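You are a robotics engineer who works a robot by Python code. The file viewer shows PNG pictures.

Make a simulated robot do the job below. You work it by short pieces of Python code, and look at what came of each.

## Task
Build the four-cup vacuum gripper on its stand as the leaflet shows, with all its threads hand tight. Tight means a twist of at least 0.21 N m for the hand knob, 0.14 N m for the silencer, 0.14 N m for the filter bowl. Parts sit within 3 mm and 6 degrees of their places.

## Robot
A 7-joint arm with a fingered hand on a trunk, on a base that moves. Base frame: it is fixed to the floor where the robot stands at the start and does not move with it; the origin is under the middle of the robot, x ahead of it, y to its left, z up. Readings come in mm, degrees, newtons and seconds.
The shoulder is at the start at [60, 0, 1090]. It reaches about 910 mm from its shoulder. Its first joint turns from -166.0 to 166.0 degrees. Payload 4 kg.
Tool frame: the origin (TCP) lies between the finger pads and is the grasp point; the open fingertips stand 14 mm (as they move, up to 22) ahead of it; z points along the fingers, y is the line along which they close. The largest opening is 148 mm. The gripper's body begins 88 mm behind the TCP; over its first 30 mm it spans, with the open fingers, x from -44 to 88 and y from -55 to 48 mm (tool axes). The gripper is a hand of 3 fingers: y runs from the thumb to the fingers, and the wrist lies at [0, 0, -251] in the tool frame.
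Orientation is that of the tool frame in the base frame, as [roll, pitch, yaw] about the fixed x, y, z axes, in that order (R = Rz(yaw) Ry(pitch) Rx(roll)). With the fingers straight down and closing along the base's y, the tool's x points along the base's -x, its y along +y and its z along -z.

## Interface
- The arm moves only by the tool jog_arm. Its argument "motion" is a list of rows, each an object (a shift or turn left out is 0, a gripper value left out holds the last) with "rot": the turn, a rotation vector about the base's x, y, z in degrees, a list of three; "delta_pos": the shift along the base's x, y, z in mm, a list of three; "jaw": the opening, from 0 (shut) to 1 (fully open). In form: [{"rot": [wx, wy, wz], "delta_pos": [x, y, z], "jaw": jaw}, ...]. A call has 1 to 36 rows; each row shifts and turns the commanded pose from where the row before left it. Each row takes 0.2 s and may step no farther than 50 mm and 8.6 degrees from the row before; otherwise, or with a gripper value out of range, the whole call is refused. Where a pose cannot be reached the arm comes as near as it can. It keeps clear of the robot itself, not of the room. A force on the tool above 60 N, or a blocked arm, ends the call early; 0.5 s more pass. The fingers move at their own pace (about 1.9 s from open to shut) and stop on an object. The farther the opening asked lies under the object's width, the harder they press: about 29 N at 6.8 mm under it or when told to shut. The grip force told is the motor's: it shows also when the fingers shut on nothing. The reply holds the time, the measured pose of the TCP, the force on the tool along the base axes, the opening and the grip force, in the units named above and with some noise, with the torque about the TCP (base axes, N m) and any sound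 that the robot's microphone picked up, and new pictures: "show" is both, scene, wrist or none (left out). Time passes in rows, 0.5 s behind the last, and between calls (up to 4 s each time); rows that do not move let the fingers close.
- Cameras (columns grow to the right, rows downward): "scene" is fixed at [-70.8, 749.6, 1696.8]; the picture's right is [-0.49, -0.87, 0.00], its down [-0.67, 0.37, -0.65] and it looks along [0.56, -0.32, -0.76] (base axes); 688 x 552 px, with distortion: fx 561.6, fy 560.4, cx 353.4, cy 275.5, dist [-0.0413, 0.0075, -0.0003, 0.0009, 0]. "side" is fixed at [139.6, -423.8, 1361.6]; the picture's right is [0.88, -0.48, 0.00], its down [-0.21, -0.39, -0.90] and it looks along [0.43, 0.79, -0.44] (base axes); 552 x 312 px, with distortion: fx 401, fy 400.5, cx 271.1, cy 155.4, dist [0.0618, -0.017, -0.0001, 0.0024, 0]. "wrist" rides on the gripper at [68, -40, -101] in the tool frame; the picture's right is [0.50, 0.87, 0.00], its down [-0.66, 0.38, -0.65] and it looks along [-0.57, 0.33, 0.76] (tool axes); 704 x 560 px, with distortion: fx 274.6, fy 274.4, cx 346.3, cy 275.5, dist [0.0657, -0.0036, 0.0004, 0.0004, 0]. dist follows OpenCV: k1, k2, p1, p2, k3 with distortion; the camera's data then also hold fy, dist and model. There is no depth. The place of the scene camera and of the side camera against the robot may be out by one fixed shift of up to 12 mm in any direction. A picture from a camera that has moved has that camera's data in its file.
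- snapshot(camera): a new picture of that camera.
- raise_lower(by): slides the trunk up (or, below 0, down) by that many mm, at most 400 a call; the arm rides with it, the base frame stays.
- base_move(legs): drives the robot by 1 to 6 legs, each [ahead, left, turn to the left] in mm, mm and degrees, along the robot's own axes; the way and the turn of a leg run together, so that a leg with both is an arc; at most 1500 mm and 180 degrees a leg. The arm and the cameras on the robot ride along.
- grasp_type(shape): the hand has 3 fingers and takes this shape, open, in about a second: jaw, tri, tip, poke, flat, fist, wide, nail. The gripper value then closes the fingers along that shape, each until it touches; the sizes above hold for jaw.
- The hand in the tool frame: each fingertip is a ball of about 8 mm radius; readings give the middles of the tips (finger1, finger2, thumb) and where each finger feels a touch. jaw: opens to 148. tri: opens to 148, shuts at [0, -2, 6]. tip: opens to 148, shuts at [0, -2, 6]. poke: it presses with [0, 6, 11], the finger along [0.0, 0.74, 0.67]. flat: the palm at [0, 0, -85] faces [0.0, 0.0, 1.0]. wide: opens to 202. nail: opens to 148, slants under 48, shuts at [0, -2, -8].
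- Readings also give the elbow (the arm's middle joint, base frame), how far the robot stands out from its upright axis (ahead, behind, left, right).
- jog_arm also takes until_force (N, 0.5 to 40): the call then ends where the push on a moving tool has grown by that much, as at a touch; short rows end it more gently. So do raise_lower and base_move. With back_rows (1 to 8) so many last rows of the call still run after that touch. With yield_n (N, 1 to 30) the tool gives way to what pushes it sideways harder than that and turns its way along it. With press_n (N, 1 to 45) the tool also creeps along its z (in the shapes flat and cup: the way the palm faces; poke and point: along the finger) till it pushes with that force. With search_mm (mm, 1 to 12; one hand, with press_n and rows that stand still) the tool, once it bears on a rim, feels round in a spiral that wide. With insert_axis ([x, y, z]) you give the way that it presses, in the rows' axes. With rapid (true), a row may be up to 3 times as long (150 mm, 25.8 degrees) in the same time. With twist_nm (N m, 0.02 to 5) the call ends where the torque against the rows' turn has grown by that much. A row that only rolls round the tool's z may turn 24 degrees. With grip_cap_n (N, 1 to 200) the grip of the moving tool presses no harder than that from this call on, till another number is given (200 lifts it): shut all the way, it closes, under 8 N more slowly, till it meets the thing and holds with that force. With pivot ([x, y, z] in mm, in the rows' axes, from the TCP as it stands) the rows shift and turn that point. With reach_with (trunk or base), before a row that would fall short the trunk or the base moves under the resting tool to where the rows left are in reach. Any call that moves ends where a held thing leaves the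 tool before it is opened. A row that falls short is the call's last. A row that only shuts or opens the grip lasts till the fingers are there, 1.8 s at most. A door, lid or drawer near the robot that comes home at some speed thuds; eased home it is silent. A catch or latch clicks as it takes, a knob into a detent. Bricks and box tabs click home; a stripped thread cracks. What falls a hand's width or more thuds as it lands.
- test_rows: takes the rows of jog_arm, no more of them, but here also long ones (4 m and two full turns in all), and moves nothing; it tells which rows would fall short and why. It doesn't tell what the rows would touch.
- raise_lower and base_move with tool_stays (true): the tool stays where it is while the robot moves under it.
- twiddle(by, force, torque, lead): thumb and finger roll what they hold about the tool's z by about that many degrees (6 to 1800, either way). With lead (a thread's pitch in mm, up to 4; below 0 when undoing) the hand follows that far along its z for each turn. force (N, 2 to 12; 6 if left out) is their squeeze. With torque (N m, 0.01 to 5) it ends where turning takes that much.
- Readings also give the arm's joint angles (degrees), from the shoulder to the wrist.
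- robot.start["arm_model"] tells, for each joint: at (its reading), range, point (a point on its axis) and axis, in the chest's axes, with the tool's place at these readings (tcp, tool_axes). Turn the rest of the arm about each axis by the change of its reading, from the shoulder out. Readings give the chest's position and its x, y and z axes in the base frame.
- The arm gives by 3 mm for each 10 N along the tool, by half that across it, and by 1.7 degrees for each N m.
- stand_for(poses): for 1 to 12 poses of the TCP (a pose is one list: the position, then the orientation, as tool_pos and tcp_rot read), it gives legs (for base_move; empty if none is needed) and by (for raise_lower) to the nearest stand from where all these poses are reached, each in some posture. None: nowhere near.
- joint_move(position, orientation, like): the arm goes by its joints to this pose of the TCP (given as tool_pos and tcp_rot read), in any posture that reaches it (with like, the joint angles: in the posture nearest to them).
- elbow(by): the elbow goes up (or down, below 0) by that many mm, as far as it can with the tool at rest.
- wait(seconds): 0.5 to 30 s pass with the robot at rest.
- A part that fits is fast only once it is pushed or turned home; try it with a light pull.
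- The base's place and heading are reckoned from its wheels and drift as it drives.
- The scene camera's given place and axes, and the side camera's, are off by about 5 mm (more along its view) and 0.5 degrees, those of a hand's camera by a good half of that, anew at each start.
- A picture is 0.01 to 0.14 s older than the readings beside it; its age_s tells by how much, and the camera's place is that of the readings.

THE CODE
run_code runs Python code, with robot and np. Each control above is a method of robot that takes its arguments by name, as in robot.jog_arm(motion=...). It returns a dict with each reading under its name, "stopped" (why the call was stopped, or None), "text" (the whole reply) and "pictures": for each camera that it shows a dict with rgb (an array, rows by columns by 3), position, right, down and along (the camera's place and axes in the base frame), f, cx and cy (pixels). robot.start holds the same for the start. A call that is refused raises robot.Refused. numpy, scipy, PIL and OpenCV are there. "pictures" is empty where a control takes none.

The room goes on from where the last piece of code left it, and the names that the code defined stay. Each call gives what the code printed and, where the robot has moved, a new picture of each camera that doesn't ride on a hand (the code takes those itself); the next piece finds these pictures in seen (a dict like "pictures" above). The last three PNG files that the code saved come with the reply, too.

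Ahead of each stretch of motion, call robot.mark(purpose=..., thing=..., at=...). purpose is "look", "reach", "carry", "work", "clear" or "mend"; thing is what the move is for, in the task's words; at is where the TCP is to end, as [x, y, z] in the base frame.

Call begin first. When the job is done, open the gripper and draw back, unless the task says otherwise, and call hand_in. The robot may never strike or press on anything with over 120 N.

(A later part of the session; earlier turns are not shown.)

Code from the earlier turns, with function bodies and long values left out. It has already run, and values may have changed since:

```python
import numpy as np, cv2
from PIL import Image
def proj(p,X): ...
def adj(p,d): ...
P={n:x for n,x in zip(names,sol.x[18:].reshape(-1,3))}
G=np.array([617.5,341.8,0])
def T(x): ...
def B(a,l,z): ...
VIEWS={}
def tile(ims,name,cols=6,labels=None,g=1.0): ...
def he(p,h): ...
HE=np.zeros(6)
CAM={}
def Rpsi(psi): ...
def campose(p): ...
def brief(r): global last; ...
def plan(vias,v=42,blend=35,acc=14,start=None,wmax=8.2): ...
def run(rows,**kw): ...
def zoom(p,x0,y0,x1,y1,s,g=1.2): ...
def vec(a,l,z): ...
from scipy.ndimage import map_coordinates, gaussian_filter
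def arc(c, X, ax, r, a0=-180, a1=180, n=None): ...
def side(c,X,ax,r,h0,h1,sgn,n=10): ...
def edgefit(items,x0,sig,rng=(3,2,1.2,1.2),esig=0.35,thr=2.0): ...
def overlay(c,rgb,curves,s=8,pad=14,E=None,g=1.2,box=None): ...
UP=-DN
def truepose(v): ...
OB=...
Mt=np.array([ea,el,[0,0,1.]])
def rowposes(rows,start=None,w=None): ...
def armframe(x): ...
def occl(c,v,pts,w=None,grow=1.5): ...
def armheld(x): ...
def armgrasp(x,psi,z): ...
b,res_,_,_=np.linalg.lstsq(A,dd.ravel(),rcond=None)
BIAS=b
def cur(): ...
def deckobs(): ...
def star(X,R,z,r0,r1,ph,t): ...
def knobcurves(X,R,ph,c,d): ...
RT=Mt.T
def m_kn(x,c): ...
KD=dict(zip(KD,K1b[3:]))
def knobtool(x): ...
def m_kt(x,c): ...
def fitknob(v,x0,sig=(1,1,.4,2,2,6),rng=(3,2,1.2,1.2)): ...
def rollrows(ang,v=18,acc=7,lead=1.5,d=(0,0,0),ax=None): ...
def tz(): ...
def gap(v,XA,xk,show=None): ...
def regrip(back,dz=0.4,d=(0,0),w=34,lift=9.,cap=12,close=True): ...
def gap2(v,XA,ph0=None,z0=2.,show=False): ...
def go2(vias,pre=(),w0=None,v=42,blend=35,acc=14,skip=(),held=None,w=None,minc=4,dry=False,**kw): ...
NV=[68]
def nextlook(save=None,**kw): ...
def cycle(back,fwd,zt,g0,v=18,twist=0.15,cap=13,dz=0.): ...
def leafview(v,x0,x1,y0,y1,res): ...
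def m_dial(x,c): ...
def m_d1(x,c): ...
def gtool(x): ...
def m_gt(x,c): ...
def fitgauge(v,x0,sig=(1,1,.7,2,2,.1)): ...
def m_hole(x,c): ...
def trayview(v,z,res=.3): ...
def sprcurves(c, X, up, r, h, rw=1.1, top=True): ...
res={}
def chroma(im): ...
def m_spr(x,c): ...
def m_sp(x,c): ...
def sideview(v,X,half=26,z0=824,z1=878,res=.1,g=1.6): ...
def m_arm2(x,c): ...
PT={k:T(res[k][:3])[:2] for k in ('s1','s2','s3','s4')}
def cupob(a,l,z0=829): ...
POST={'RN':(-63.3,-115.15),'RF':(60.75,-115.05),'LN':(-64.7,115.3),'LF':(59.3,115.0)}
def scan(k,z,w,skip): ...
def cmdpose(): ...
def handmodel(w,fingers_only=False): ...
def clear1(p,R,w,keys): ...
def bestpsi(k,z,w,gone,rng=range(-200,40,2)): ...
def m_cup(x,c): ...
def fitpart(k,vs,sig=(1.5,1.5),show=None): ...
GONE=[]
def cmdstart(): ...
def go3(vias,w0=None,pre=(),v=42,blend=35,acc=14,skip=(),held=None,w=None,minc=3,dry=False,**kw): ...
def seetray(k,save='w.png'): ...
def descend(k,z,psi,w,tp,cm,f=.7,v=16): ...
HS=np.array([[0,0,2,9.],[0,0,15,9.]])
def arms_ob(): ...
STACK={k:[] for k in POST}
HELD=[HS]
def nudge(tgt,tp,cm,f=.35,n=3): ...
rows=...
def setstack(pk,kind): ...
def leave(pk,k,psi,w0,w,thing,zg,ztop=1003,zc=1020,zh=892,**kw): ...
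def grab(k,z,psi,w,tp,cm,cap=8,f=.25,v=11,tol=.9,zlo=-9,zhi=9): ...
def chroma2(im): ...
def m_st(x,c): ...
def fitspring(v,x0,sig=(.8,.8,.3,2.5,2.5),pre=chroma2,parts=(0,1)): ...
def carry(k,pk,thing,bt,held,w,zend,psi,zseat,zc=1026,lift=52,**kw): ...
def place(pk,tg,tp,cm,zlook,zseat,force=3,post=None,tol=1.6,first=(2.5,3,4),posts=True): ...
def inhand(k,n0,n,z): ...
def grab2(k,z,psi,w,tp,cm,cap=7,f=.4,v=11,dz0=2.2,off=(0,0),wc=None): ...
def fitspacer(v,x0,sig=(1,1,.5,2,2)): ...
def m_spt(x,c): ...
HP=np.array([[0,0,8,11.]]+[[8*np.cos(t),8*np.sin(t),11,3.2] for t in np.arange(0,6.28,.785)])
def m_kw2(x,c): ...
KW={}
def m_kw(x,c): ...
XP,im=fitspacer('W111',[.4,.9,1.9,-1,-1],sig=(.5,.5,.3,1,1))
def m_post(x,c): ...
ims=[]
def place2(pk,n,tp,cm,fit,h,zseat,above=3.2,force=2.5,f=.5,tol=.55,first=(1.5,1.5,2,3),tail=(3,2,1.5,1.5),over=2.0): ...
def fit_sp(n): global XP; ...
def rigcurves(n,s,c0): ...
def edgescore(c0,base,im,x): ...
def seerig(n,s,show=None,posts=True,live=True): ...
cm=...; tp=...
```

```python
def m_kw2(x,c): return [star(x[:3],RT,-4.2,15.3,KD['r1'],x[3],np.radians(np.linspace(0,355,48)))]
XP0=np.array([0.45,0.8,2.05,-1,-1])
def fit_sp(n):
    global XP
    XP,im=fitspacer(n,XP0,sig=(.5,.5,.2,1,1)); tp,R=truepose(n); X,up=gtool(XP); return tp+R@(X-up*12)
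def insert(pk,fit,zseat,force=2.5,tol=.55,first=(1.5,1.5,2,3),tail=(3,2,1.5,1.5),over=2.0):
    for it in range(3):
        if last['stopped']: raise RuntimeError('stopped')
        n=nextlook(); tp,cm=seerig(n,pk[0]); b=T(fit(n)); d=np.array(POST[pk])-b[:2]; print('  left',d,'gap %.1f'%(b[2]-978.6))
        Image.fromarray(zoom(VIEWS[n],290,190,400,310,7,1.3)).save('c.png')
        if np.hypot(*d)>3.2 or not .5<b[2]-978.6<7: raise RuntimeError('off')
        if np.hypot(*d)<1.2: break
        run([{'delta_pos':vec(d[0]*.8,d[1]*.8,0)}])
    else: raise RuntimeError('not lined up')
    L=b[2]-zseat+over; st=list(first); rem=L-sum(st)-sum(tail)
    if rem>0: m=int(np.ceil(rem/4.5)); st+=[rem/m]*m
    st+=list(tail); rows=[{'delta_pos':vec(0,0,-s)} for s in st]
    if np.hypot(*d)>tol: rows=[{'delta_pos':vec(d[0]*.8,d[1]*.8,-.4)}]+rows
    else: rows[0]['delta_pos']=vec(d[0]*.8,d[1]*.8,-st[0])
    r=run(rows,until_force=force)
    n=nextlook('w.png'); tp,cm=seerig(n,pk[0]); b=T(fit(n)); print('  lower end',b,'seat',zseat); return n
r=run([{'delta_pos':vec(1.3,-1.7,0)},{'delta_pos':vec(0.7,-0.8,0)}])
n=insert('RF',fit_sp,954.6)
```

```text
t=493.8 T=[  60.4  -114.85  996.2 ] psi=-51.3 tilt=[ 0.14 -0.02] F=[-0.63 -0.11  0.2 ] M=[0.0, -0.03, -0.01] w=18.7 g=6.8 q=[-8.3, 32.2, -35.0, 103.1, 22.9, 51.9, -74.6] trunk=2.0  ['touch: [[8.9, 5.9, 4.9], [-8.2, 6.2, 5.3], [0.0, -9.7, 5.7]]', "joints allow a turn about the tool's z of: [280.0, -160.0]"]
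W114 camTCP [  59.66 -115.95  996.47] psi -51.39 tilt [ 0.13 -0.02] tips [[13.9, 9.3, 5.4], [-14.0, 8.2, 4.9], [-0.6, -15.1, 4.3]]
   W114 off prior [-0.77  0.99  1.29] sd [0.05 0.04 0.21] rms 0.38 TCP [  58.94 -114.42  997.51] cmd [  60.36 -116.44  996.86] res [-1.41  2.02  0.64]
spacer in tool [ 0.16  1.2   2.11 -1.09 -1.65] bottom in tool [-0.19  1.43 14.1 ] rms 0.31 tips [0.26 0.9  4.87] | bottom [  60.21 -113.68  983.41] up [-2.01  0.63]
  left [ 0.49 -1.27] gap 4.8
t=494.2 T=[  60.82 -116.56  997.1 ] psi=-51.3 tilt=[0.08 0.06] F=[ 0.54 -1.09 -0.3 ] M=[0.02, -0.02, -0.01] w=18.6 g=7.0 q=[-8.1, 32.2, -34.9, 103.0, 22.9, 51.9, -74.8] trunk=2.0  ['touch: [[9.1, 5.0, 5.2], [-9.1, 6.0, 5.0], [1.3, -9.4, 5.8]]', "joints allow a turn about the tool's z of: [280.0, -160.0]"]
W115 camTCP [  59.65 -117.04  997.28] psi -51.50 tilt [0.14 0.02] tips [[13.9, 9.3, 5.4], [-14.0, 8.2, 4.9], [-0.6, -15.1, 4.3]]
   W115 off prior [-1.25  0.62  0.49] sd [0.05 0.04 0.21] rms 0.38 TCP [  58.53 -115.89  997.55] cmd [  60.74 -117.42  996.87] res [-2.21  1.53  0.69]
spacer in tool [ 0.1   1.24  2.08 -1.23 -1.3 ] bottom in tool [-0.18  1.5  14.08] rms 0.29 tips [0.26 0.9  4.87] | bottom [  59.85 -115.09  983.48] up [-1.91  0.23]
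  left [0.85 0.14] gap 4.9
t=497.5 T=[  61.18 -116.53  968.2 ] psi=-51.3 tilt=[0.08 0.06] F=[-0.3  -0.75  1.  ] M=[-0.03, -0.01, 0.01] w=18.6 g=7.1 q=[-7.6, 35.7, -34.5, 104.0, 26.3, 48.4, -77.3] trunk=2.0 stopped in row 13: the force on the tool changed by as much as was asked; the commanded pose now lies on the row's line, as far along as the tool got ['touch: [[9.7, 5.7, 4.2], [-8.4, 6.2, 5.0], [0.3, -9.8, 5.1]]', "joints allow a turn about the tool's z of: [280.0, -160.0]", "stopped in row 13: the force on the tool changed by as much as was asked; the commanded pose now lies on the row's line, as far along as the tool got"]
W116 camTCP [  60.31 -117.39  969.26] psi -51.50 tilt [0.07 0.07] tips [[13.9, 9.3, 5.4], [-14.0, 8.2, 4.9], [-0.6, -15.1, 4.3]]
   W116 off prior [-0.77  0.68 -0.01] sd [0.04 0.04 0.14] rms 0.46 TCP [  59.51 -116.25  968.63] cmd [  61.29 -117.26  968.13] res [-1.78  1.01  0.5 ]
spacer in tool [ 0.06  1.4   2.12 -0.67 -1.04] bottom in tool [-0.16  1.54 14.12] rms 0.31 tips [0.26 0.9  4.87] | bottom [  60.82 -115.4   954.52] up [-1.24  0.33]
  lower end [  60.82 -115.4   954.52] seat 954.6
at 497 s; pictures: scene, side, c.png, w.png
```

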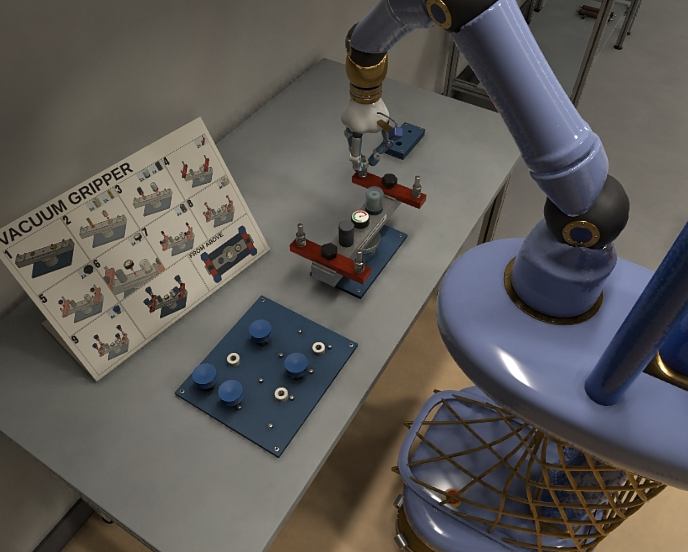

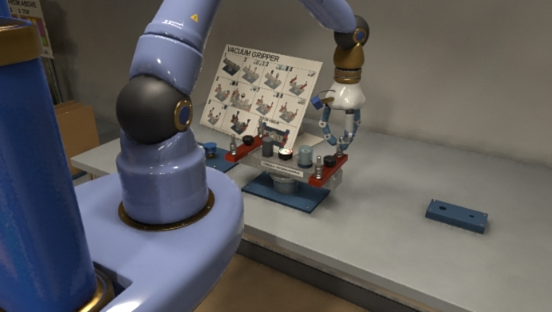

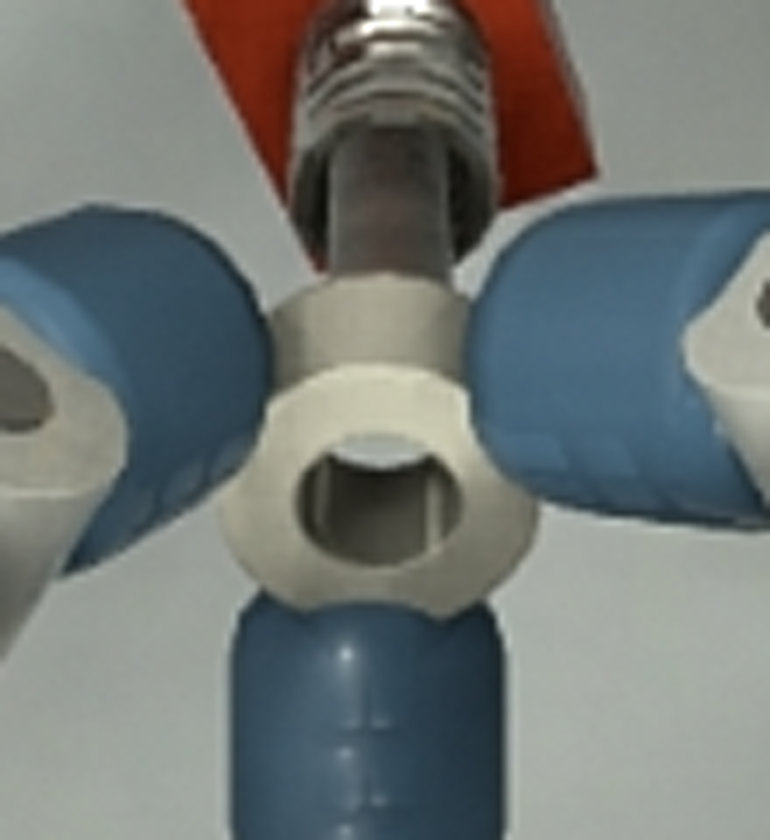

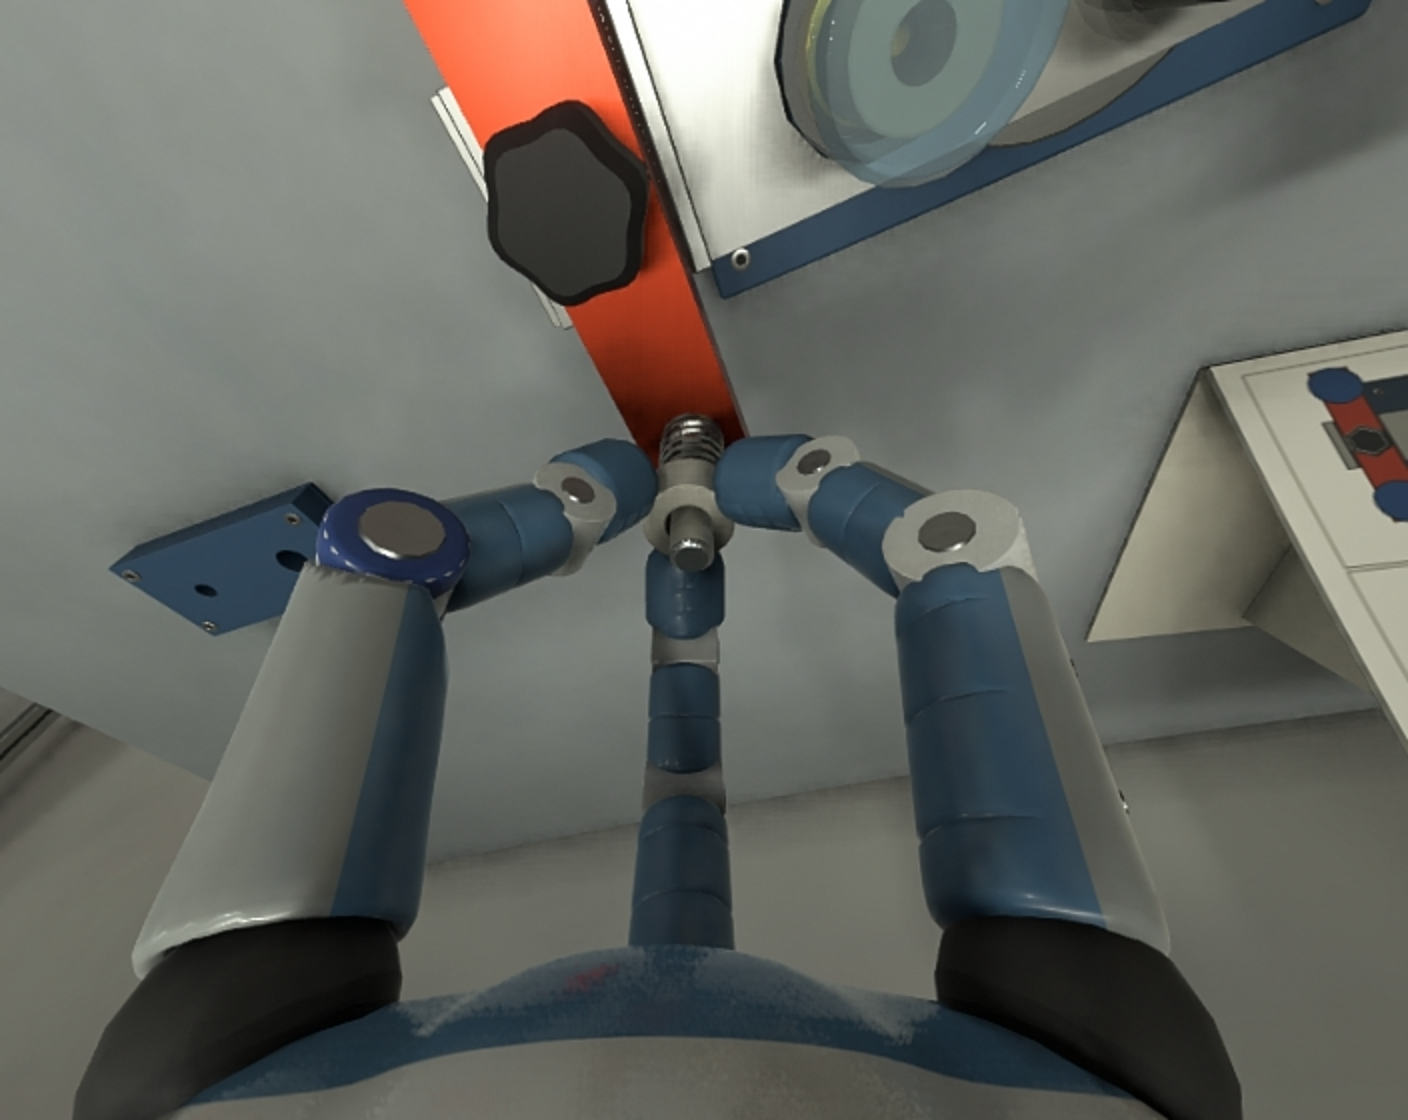

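```python
import inspect
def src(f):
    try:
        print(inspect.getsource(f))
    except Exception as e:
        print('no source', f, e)
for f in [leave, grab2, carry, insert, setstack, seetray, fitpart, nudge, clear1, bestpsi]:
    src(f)
print(PT); print(GONE); print(STACK)
```

```text
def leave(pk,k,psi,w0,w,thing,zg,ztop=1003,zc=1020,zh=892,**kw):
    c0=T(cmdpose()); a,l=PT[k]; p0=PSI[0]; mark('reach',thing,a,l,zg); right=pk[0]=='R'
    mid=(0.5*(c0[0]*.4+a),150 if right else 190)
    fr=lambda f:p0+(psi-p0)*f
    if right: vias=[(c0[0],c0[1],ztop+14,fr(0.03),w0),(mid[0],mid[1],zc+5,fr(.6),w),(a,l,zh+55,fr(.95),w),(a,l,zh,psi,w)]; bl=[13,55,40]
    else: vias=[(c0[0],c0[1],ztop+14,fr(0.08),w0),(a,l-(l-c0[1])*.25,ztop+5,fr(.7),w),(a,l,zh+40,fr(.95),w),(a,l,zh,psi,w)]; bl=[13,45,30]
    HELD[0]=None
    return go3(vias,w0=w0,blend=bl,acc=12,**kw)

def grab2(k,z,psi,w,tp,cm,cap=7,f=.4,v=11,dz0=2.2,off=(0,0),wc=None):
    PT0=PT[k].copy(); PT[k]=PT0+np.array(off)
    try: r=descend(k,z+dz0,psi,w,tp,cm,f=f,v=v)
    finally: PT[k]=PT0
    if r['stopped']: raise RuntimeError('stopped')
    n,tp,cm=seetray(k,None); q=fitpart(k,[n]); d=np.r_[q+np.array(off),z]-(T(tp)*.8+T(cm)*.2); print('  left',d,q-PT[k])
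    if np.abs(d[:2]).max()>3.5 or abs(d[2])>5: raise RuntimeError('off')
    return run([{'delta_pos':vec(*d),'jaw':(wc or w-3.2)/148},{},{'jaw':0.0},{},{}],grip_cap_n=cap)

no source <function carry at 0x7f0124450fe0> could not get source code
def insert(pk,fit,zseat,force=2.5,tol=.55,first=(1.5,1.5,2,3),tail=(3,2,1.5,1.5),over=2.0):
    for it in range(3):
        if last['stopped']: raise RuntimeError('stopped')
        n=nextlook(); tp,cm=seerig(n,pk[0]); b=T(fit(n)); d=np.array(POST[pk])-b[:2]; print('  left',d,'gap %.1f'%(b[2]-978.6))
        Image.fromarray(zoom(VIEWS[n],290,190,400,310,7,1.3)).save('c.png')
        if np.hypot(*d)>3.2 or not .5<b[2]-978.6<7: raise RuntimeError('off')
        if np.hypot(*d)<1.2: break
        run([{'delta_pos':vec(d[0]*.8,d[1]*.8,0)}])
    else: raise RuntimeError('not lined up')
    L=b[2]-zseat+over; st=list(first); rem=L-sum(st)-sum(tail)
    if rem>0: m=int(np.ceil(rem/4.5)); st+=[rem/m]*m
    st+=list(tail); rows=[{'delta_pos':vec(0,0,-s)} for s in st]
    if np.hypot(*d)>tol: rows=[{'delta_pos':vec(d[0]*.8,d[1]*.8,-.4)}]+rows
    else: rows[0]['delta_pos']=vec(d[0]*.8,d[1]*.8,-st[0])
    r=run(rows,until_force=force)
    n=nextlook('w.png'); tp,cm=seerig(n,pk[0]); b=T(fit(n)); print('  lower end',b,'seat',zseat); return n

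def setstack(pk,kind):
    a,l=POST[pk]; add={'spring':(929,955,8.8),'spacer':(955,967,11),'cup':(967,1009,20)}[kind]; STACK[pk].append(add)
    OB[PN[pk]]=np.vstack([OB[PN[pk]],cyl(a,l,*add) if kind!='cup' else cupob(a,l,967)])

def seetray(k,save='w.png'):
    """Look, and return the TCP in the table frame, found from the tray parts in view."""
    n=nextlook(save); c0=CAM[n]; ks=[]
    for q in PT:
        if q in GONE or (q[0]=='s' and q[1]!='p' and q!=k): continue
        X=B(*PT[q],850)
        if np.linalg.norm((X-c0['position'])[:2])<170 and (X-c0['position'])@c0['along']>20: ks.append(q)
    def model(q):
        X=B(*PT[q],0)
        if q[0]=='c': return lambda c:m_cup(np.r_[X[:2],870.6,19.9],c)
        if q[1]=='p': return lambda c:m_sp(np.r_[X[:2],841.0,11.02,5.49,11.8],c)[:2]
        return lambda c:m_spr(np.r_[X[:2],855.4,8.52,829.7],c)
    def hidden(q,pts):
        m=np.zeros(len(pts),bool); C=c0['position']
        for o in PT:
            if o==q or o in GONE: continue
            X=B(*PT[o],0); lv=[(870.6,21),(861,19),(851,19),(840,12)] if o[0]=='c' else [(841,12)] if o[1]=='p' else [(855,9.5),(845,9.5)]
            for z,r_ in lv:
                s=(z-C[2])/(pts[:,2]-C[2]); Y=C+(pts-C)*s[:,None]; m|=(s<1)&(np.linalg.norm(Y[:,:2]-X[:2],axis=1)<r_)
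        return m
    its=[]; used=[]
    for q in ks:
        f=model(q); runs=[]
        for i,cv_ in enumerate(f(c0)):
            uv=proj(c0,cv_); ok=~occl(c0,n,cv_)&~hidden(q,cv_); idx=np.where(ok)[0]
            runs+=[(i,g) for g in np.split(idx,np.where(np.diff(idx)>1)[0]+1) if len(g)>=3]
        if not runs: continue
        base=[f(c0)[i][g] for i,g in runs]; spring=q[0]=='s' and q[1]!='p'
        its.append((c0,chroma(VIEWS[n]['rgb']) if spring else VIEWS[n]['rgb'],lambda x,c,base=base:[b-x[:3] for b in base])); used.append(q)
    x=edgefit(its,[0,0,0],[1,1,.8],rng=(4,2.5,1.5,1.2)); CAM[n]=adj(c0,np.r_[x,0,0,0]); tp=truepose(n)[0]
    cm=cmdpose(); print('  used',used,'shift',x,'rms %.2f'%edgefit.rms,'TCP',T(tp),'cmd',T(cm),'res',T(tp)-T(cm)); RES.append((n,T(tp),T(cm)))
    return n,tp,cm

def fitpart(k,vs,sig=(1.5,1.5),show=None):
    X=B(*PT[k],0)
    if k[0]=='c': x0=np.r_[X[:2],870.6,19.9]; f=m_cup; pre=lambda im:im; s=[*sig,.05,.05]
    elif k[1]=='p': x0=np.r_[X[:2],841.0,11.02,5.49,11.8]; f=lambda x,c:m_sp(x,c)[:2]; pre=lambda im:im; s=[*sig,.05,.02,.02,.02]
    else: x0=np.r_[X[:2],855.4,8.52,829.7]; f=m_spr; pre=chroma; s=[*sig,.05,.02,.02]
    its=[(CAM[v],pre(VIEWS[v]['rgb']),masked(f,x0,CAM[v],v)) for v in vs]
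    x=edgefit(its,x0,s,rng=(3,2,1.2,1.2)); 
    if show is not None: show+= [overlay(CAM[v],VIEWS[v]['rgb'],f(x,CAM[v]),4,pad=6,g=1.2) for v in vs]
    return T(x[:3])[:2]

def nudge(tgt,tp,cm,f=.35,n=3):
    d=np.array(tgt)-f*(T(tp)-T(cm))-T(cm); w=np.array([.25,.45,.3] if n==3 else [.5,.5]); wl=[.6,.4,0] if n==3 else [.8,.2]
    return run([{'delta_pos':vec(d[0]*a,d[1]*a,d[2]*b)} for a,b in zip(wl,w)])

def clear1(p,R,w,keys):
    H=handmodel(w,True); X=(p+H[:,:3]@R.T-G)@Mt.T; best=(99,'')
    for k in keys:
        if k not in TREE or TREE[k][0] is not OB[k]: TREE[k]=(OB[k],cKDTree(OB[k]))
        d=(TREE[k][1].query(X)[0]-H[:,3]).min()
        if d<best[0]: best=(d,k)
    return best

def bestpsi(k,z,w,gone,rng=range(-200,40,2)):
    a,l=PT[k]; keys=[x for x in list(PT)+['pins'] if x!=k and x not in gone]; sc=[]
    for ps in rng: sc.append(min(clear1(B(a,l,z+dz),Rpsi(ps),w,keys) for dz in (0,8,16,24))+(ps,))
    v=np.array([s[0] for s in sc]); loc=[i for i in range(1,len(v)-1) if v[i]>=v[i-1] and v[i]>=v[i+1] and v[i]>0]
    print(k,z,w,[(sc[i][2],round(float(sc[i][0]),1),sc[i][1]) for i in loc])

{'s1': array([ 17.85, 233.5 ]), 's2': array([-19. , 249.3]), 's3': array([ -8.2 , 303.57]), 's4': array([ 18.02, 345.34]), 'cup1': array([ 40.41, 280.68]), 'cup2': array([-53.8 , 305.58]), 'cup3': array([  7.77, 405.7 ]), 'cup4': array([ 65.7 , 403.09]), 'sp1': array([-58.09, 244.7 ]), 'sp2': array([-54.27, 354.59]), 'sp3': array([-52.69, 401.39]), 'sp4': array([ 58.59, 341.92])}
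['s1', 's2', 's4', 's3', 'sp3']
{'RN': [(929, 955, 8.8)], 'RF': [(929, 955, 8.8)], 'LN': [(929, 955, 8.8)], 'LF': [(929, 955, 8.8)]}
at 497 s; pictures: none, as the robot has not moved
```

```python
pins=OB['pins']; near=pins[np.hypot(pins[:,0]+71.7,pins[:,1]-349.5)<8]; print(near.min(0),near.max(0),len(near))
a,l=PT['sp2']; res=[]
for z in (843.7,844.7):
  for w in (29,31):
    for ps in list(range(-50,-20,2))+list(range(-170,-140,2))+list(range(-110,-85,3))+list(range(10,35,3)):
        for oa in (-1,0,1,2):
            for ol in (-1,0,1,2):
                if np.hypot(oa,ol)>2.3: continue
                c1=min(clear1(B(a+oa,l+ol,z+dz),Rpsi(ps),w,['cup2'])[0] for dz in (0,8,16,24))
                c2=clear1(B(a+oa,l+ol,z),Rpsi(ps),w,['pins'])[0]
                gap=min(np.hypot(oa+(w/2+8)*np.cos(np.radians(ps+az)),ol+(w/2+8)*np.sin(np.radians(ps+az)))-19 for az in (30,150,270))
                res.append((round(min(c1,c2,gap-1),1),z,w,ps,oa,ol,round(c1,1),round(c2,1),round(gap,1)))
res.sort(reverse=True)
for r_ in res[:25]: print(r_)
print([r_ for r_ in res if r_[1]==843.7][:10])
```

```text
[-75.4 345.8 829. ] [-68.  353.2 835.5] 72
(np.float64(2.0), 844.7, 31, -160, 0, -1, np.float64(2.1), np.float64(2.0), np.float64(3.6))
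(np.float64(1.9), 844.7, 31, -40, 0, -1, np.float64(1.9), np.float64(2.0), np.float64(3.6))
(np.float64(1.9), 844.7, 31, -40, -1, -1, np.float64(2.6), np.float64(1.9), np.float64(3.7))
(np.float64(1.9), 844.7, 31, -160, -1, -1, np.float64(2.9), np.float64(1.9), np.float64(3.7))
(np.float64(1.8), 844.7, 31, -162, 2, -1, np.float64(1.8), np.float64(1.8), np.float64(3.0))
(np.float64(1.7), 844.7, 31, -42, 2, -1, np.float64(1.7), np.float64(1.8), np.float64(3.0))
(np.float64(1.7), 843.7, 31, -40, 0, -1, np.float64(2.0), np.float64(1.7), np.float64(3.6))
(np.float64(1.7), 843.7, 31, -160, 0, -1, np.float64(2.0), np.float64(1.7), np.float64(3.6))
(np.float64(1.6), 843.7, 31, -40, -1, -1, np.float64(2.7), np.float64(1.6), np.float64(3.7))
(np.float64(1.6), 843.7, 31, -158, -1, -1, np.float64(1.6), np.float64(2.2), np.float64(3.7))
(np.float64(1.6), 843.7, 31, -160, -1, -1, np.float64(2.8), np.float64(1.6), np.float64(3.7))
(np.float64(1.5), 844.7, 31, -38, -1, 0, np.float64(2.1), np.float64(1.5), np.float64(3.5))
(np.float64(1.5), 844.7, 31, -42, 1, -1, np.float64(2.4), np.float64(1.5), np.float64(3.2))
(np.float64(1.5), 844.7, 31, -158, -1, 0, np.float64(2.1), np.float64(1.5), np.float64(3.5))
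(np.float64(1.5), 844.7, 31, -158, -1, -1, np.float64(1.5), np.float64(2.4), np.float64(3.7))
(np.float64(1.5), 844.7, 31, -162, 1, -1, np.float64(2.5), np.float64(1.5), np.float64(3.2))
(np.float64(1.5), 844.7, 29, -38, -1, -1, np.float64(1.5), np.float64(1.8), np.float64(2.7))
(np.float64(1.5), 844.7, 29, -158, -1, -1, np.float64(1.5), np.float64(1.8), np.float64(2.7))
(np.float64(1.5), 843.7, 31, -38, -1, -1, np.float64(1.5), np.float64(2.2), np.float64(3.7))
(np.float64(1.5), 843.7, 31, -42, 2, -1, np.float64(1.8), np.float64(1.5), np.float64(3.0))
(np.float64(1.5), 843.7, 31, -162, 2, -1, np.float64(1.7), np.float64(1.5), np.float64(3.0))
(np.float64(1.5), 843.7, 29, -38, -1, -1, np.float64(1.6), np.float64(1.5), np.float64(2.7))
(np.float64(1.5), 843.7, 29, -158, -1, -1, np.float64(1.5), np.float64(1.5), np.float64(2.7))
(np.float64(1.4), 844.7, 31, -38, -1, -1, np.float64(1.4), np.float64(2.4), np.float64(3.7))
(np.float64(1.4), 844.7, 31, -42, 0, -1, np.float64(3.1), np.float64(1.4), np.float64(3.6))
[(np.float64(1.7), 843.7, 31, -40, 0, -1, np.float64(2.0), np.float64(1.7), np.float64(3.6)), (np.float64(1.7), 843.7, 31, -160, 0, -1, np.float64(2.0), np.float64(1.7), np.float64(3.6)), (np.float64(1.6), 843.7, 31, -40, -1, -1, np.float64(2.7), np.float64(1.6), np.float64(3.7)), (np.float64(1.6), 843.7, 31, -158, -1, -1, np.float64(1.6), np.float64(2.2), np.float64(3.7)), (np.float64(1.6), 843.7, 31, -160, -1, -1, np.float64(2.8), np.float64(1.6), np.float64(3.7)), (np.float64(1.5), 843.7, 31, -38, -1, -1, np.float64(1.5), np.float64(2.2), np.float64(3.7)), (np.float64(1.5), 843.7, 31, -42, 2, -1, np.float64(1.8), np.float64(1.5), np.float64(3.0)), (np.float64(1.5), 843.7, 31, -162, 2, -1, np.float64(1.7), np.float64(1.5), np.float64(3.0)), (np.float64(1.5), 843.7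, 29, -38, -1, -1, np.float64(1.6), np.float64(1.5), np.float64(2.7)), (np.float64(1.5), 843.7, 29, -158, -1, -1, np.float64(1.5), np.float64(1.5), np.float64(2.7))]
at 497 s; pictures: none, as the robot has not moved
```

```python
r=leave('RF','sp2',-40,31,31,'spacer',843.8); setstack('RF','spacer')
n,tp,cm=seetray('sp2'); sh=[]; q=fitpart('sp2',[n],show=sh); print(q,PT['sp2'])
```

```text
19 rows; clearance {'armRfar': (7.3, 0)}
t=502.7 T=[-55.05 355.02 892.9 ] psi=-40.1 tilt=[-0.13 -0.15] F=[ 0.25 -0.37 -0.7 ] M=[0.0, 0.02, 0.02] w=32.6 g=0.0 q=[-61.0, 42.2, -20.8, 104.4, 23.0, 37.7, -22.3] trunk=2.0  ["joints allow a turn about the tool's z of: [220.0, -220.0]"]
W117 camTCP [-57.37 353.96 891.02] psi -40.11 tilt [-0.09 -0.15] tips [[19.5, 10.9, 4.7], [-20.1, 12.3, 5.5], [-0.1, -22.8, 6.7]]
  used ['cup2', 'cup3', 'sp1', 'sp2'] shift [0.57 0.72 1.31] rms 0.38 TCP [-56.53 354.33 892.32] cmd [-54.19 354.4  892.37] res [-2.33 -0.07 -0.04]
[-54.32 354.57] [-54.27 354.59]
at 503 s; pictures: scene, side, w.png
```

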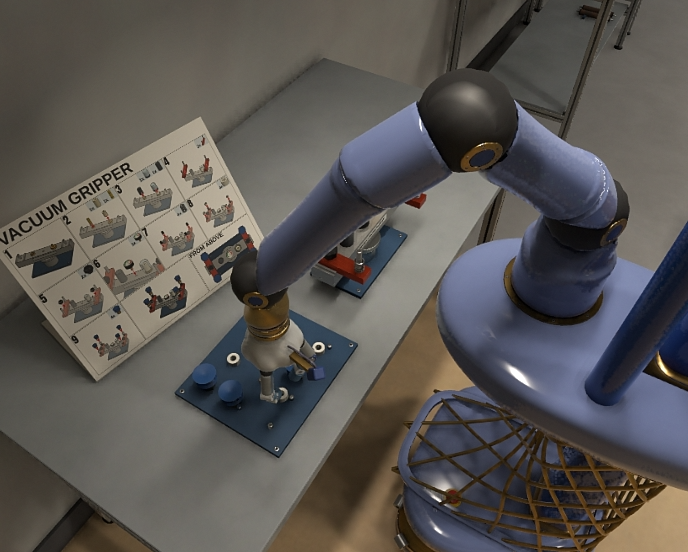

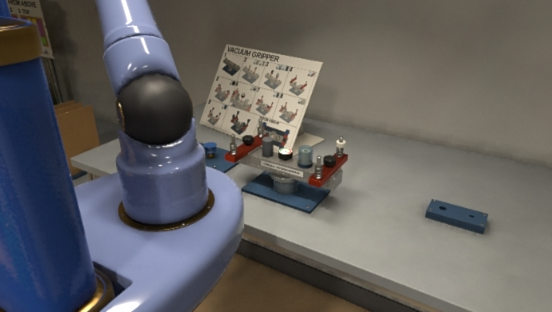

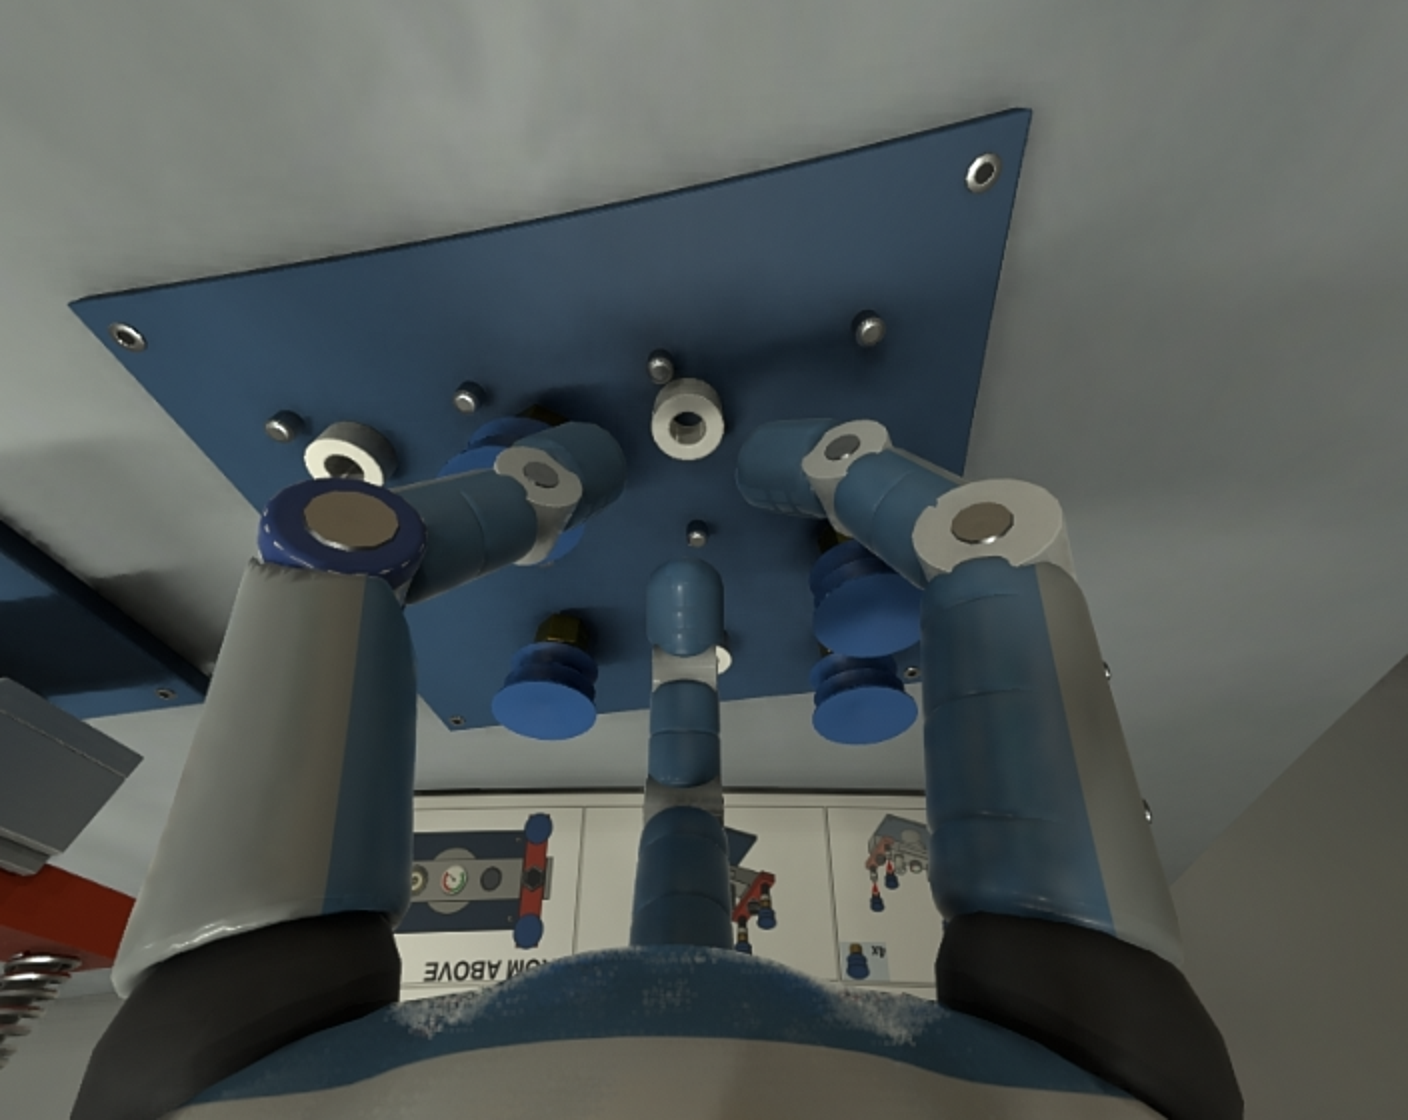

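```python
r=grab2('sp2',843.8,-40,31,tp,cm,f=.6,off=(0,-.7))
n=nextlook('w.png'); n_,=[n]
tp,cm=seetray('sp2',None)[1:]
XP,im=fitspacer('W%d'%(NV[0]-1),[0,0,2.1,0,0]); Image.fromarray(im).save('c.png')
```

```text
clearance {'cup2': (1.2, 17), 'pins': (2.4, 17)}
t=504.3 T=[-53.88 355.06 846.1 ] psi=-40.1 tilt=[-0.13 -0.15] F=[-0.51  0.74 -0.1 ] M=[0.0, 0.0, 0.0] w=32.6 g=0.0 q=[-58.5, 48.1, -17.7, 103.3, 24.8, 32.6, -23.8] trunk=2.0  ["joints allow a turn about the tool's z of: [230.0, -220.0]"]
W118 camTCP [-55.01 354.65 846.78] psi -40.02 tilt [-0.05 -0.17] tips [[19.5, 10.9, 4.7], [-20.1, 12.3, 5.5], [-0.1, -22.8, 6.7]]
  used ['cup2', 'cup3', 'sp1', 'sp2'] shift [-0.02 -0.02 -0.38] rms 0.43 TCP [-55.04 354.64 846.4 ] cmd [-52.83 353.96 845.97] res [-2.21  0.69  0.43]
  left [ 0.28 -0.5  -2.51] [-0.04  0.11]
t=506.2 T=[-52.9  354.98 843.4 ] psi=-40.1 tilt=[-0.13 -0.15] F=[ 0.55 -0.87  0.  ] M=[-0.02, 0.01, 0.01] w=16.9 g=5.1 q=[-58.2, 48.5, -17.5, 103.1, 24.8, 32.4, -24.0] trunk=2.0  ['mean force: [0.31, -0.24, 0.45]', 'touch: [[8.0, 6.2, 6.4], [-8.9, 4.5, 6.3], [-1.1, -11.2, 6.6]]', "joints allow a turn about the tool's z of: [230.0, -220.0]"]
W119 camTCP [-52.77 353.95 842.34] psi -40.14 tilt [-0.07 -0.14] tips [[13.5, 8.1, 6.3], [-13.6, 8.3, 5.9], [0.2, -16.3, 5.9]]
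W120 camTCP [-52.77 353.95 842.34] psi -40.14 tilt [-0.07 -0.14] tips [[13.5, 8.1, 6.3], [-13.6, 8.3, 5.9], [0.2, -16.3, 5.9]]
  used ['cup2', 'cup3', 'sp1', 'sp2'] shift [-1.07 -0.21  1.33] rms 0.39 TCP [-53.81 354.29 843.67] cmd [-52.23 353.37 843.23] res [-1.58  0.91  0.44]
spacer in tool [-0.61  0.15  1.75  0.   -0.61] bottom in tool [-0.74  0.15 13.75] rms 0.23 tips [-0.11 -0.3   6.03] | bottom [-53.16 353.89 829.92] up [-0.4   0.53]
at 506 s; pictures: scene, side, w.png, c.png
```

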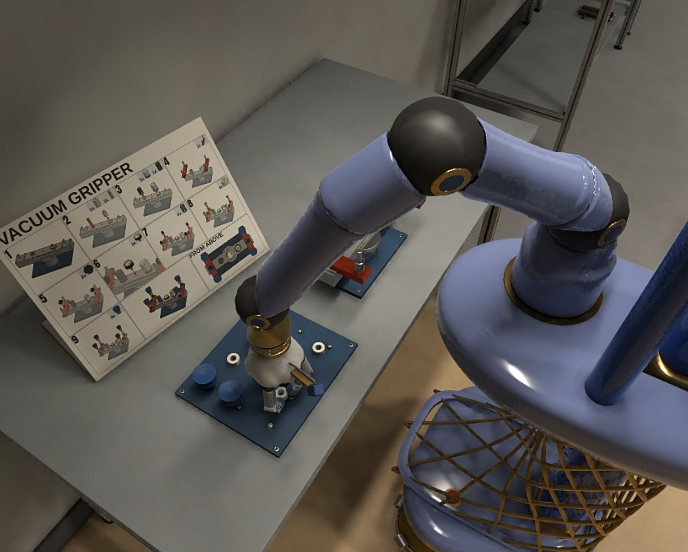

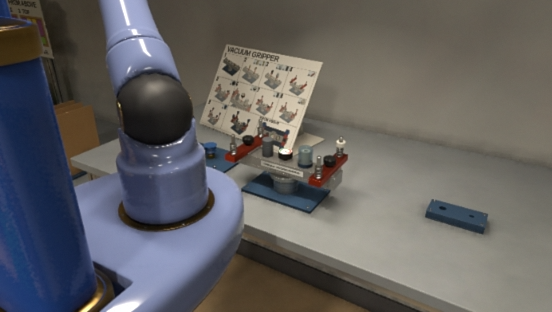

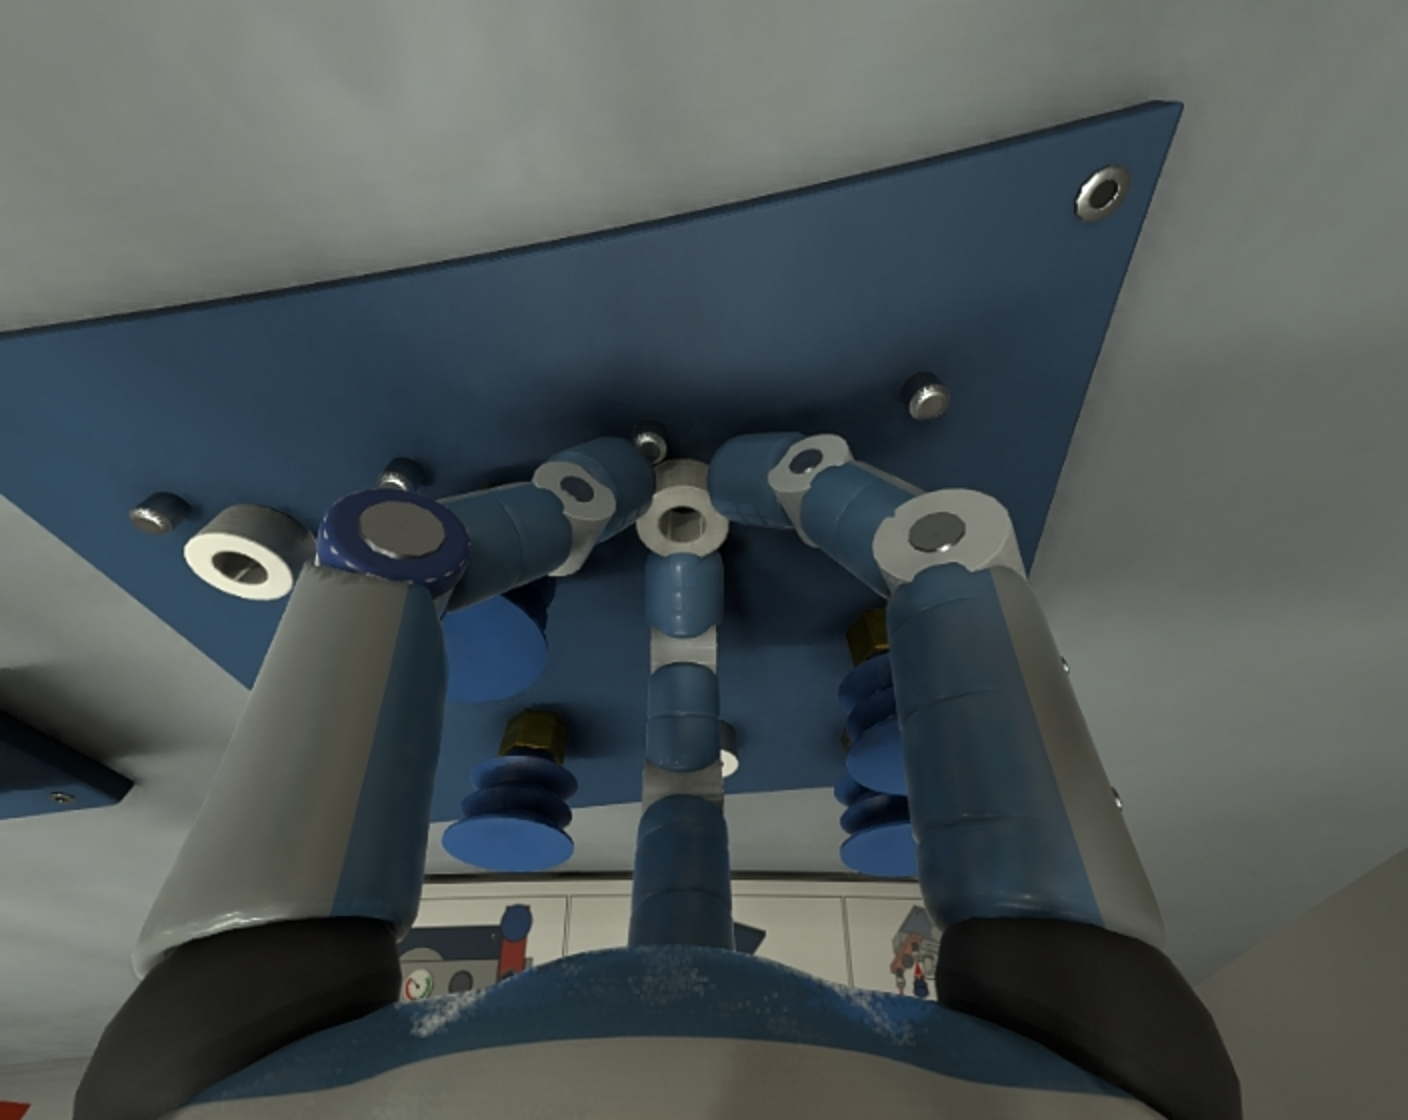

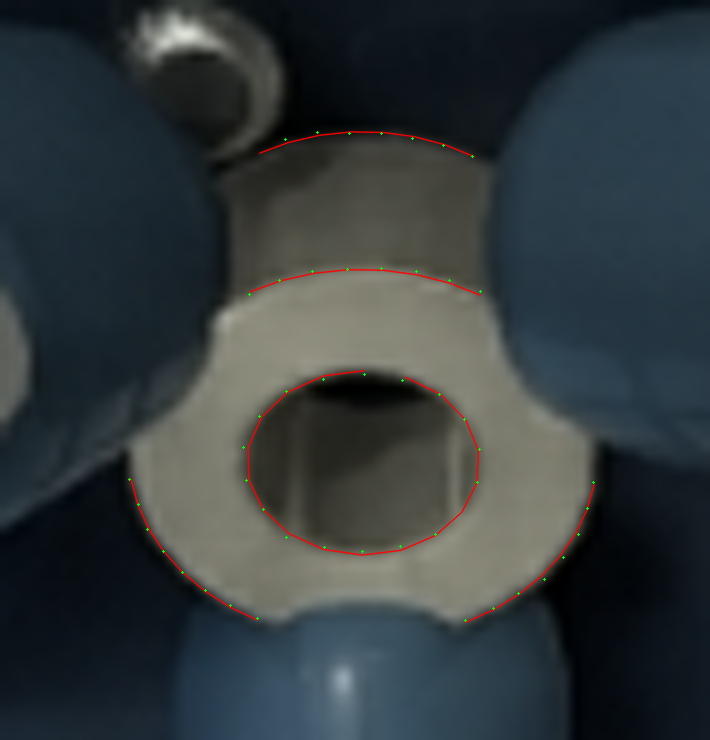

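```python
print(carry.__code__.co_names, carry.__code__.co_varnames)
XP0=np.array([-.3,0,2.1,0,-.3]); bt=gtool(XP0)[0]-gtool(XP0)[1]*12
r=carry('sp2','RN','spacer',bt,HP,19,1002,-45,969,lift=62,zc=1020)
n=nextlook('w.png'); tp,cm=seerig(n,'R'); b=T(fit_sp(n)); print(b,np.array(POST['RN'])-b[:2],GONE)
```

```text
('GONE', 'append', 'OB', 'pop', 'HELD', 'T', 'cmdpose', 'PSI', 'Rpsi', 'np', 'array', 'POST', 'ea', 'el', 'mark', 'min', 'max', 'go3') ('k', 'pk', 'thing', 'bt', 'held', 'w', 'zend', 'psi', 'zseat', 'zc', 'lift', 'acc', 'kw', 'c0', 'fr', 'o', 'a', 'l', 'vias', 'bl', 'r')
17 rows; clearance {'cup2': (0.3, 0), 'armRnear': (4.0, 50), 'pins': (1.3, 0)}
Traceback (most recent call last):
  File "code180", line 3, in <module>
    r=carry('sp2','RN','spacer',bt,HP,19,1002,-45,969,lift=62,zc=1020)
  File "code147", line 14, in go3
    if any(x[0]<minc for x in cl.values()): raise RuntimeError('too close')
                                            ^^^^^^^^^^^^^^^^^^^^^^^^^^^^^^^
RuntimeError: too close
at 506 s; pictures: scene, side
```

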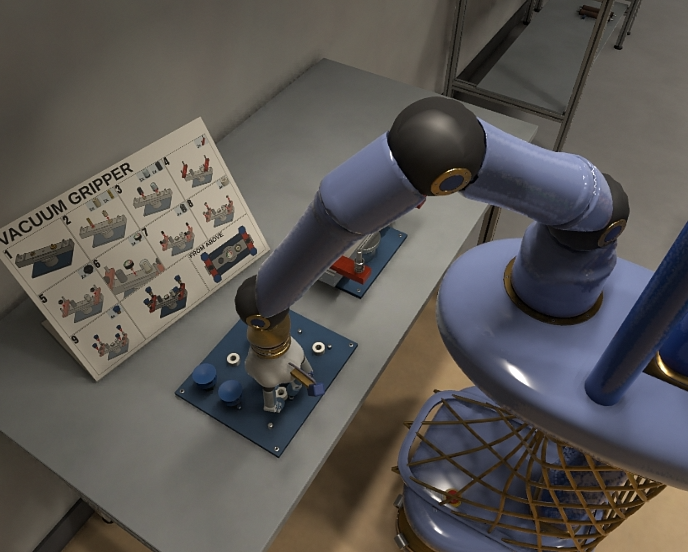

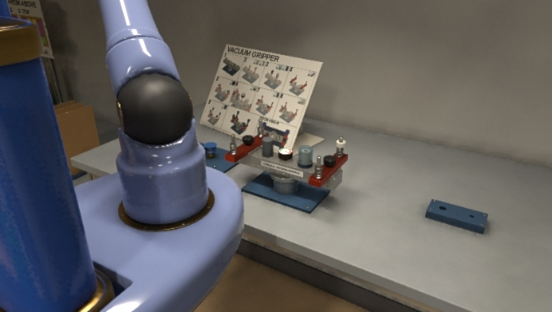

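```python
print(GONE)
rows=carry('sp2','RN','spacer',bt,HP,19,1002,-45,969,lift=62,zc=1020,minc=0,dry=True)
GONE[:]=list(dict.fromkeys(GONE)); print(GONE)
ps=rowposes(rows,start=cmdstart(),w=19)
print([ (round(T(p)[2]),round(clear1(p,R,w,['cup2'])[0],1)) for p,R,w in ps[:24]])
print(rows[:4])
```

```text
['s1', 's2', 's4', 's3', 'sp3', 'sp2']
Traceback (most recent call last):
  File "code181", line 2, in <module>
    rows=carry('sp2','RN','spacer',bt,HP,19,1002,-45,969,lift=62,zc=1020,minc=0,dry=True)
KeyError: 'sp2'
at 506 s; pictures: none, as the robot has not moved
```

```python
_carry0=carry
def carry2(k,*a,**kw):
    OB.setdefault(k,np.zeros((1,3)))
    try: return _carry0(k,*a,**kw)
    finally: GONE[:]=list(dict.fromkeys(GONE))
rows=carry2('sp2','RN','spacer',bt,HP,19,1002,-45,969,lift=62,zc=1020,minc=0,dry=True)
print(GONE)
ps=rowposes(rows,start=cmdstart(),w=19)
print([ (round(T(p)[2]),round(float(clear1(p,R,w,['cup2'])[0]),1)) for p,R,w in ps[:24]])
print(rows[:4])
```

```text
17 rows; clearance {'cup2': (0.3, 0), 'armRnear': (4.0, 50), 'pins': (1.3, 0)}
['s1', 's2', 's4', 's3', 'sp3', 'sp2']
Traceback (most recent call last):
  File "code182", line 8, in <module>
    ps=rowposes(rows,start=cmdstart(),w=19)
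  File "code54", line 44, in rowposes
    d=np.array(r.get('delta_pos',[0,0,0])); rv=np.radians(r.get('rot',[0,0,0]))
               ^^^^^
AttributeError: 'numpy.float64' object has no attribute 'get'
at 506 s; pictures: scene, side
```

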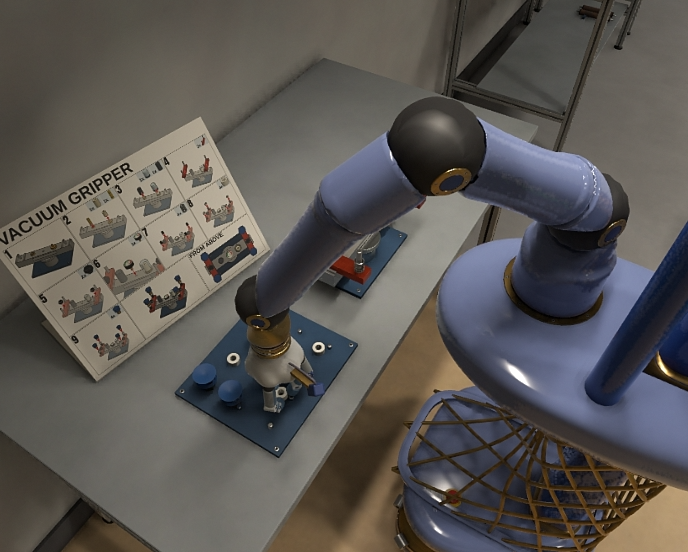

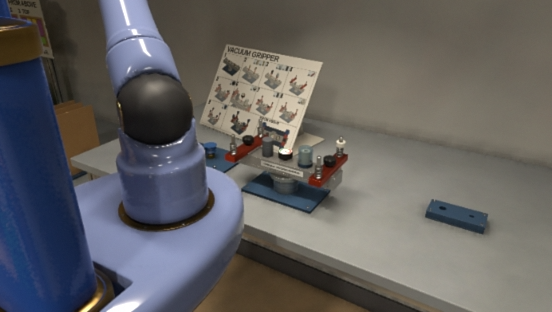

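```python
_plan0=plan
def plan(*a,**k):
    global LASTPLAN
    LASTPLAN=(_plan0(*a,**k),a); return LASTPLAN[0]
carry2('sp2','RN','spacer',bt,HP,19,1002,-45,969,lift=62,zc=1020,minc=0,dry=True)
rows=LASTPLAN[0]; print(LASTPLAN[1])
ps=rowposes(rows,start=cmdstart(),w=19)
print([ (np.round(T(p)).tolist(),round(float(clear1(p,R,w,['cup2'])[0]),1)) for p,R,w in ps[:18]])
```

```text
17 rows; clearance {'cup2': (0.3, 0), 'armRnear': (4.0, 50), 'pins': (1.3, 0)}
([(np.float64(-52.22583576271749), np.float64(353.3736499422876), np.float64(905.2334129312492), np.float64(-40.100000000000016)), (np.float64(-36.55808503390224), np.float64(260.34945997691506), 1020, np.float64(-41.81500000000001)), (np.float64(-59.06110141447974), np.float64(-89.7434393392691), 1023, np.float64(-44.755)), (np.float64(-63.5065606607309), np.float64(-114.7434393392691), 1002, -45)], 42, [30, 55, 18], 12)
[([-52.0, 353.0, 846.0], 0.3), ([-52.0, 353.0, 850.0], 0.8), ([-52.0, 353.0, 853.0], 1.5), ([-52.0, 353.0, 860.0], 2.4), ([-52.0, 353.0, 867.0], 4.0), ([-52.0, 353.0, 874.0], 5.7), ([-52.0, 351.0, 885.0], 7.2), ([-52.0, 349.0, 896.0], 13.8), ([-51.0, 347.0, 907.0], 22.9), ([-50.0, 340.0, 919.0], 33.0), ([-49.0, 332.0, 930.0], 44.4), ([-47.0, 324.0, 941.0], 55.8), ([-46.0, 315.0, 952.0], 66.6), ([-44.0, 306.0, 963.0], 77.4), ([-43.0, 298.0, 974.0], 88.2), ([-42.0, 288.0, 983.0], 97.7), ([-41.0, 278.0, 993.0], 99.0), ([-39.0, 268.0, 1002.0], 99.0)]
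at 506 s; pictures: scene, side
```

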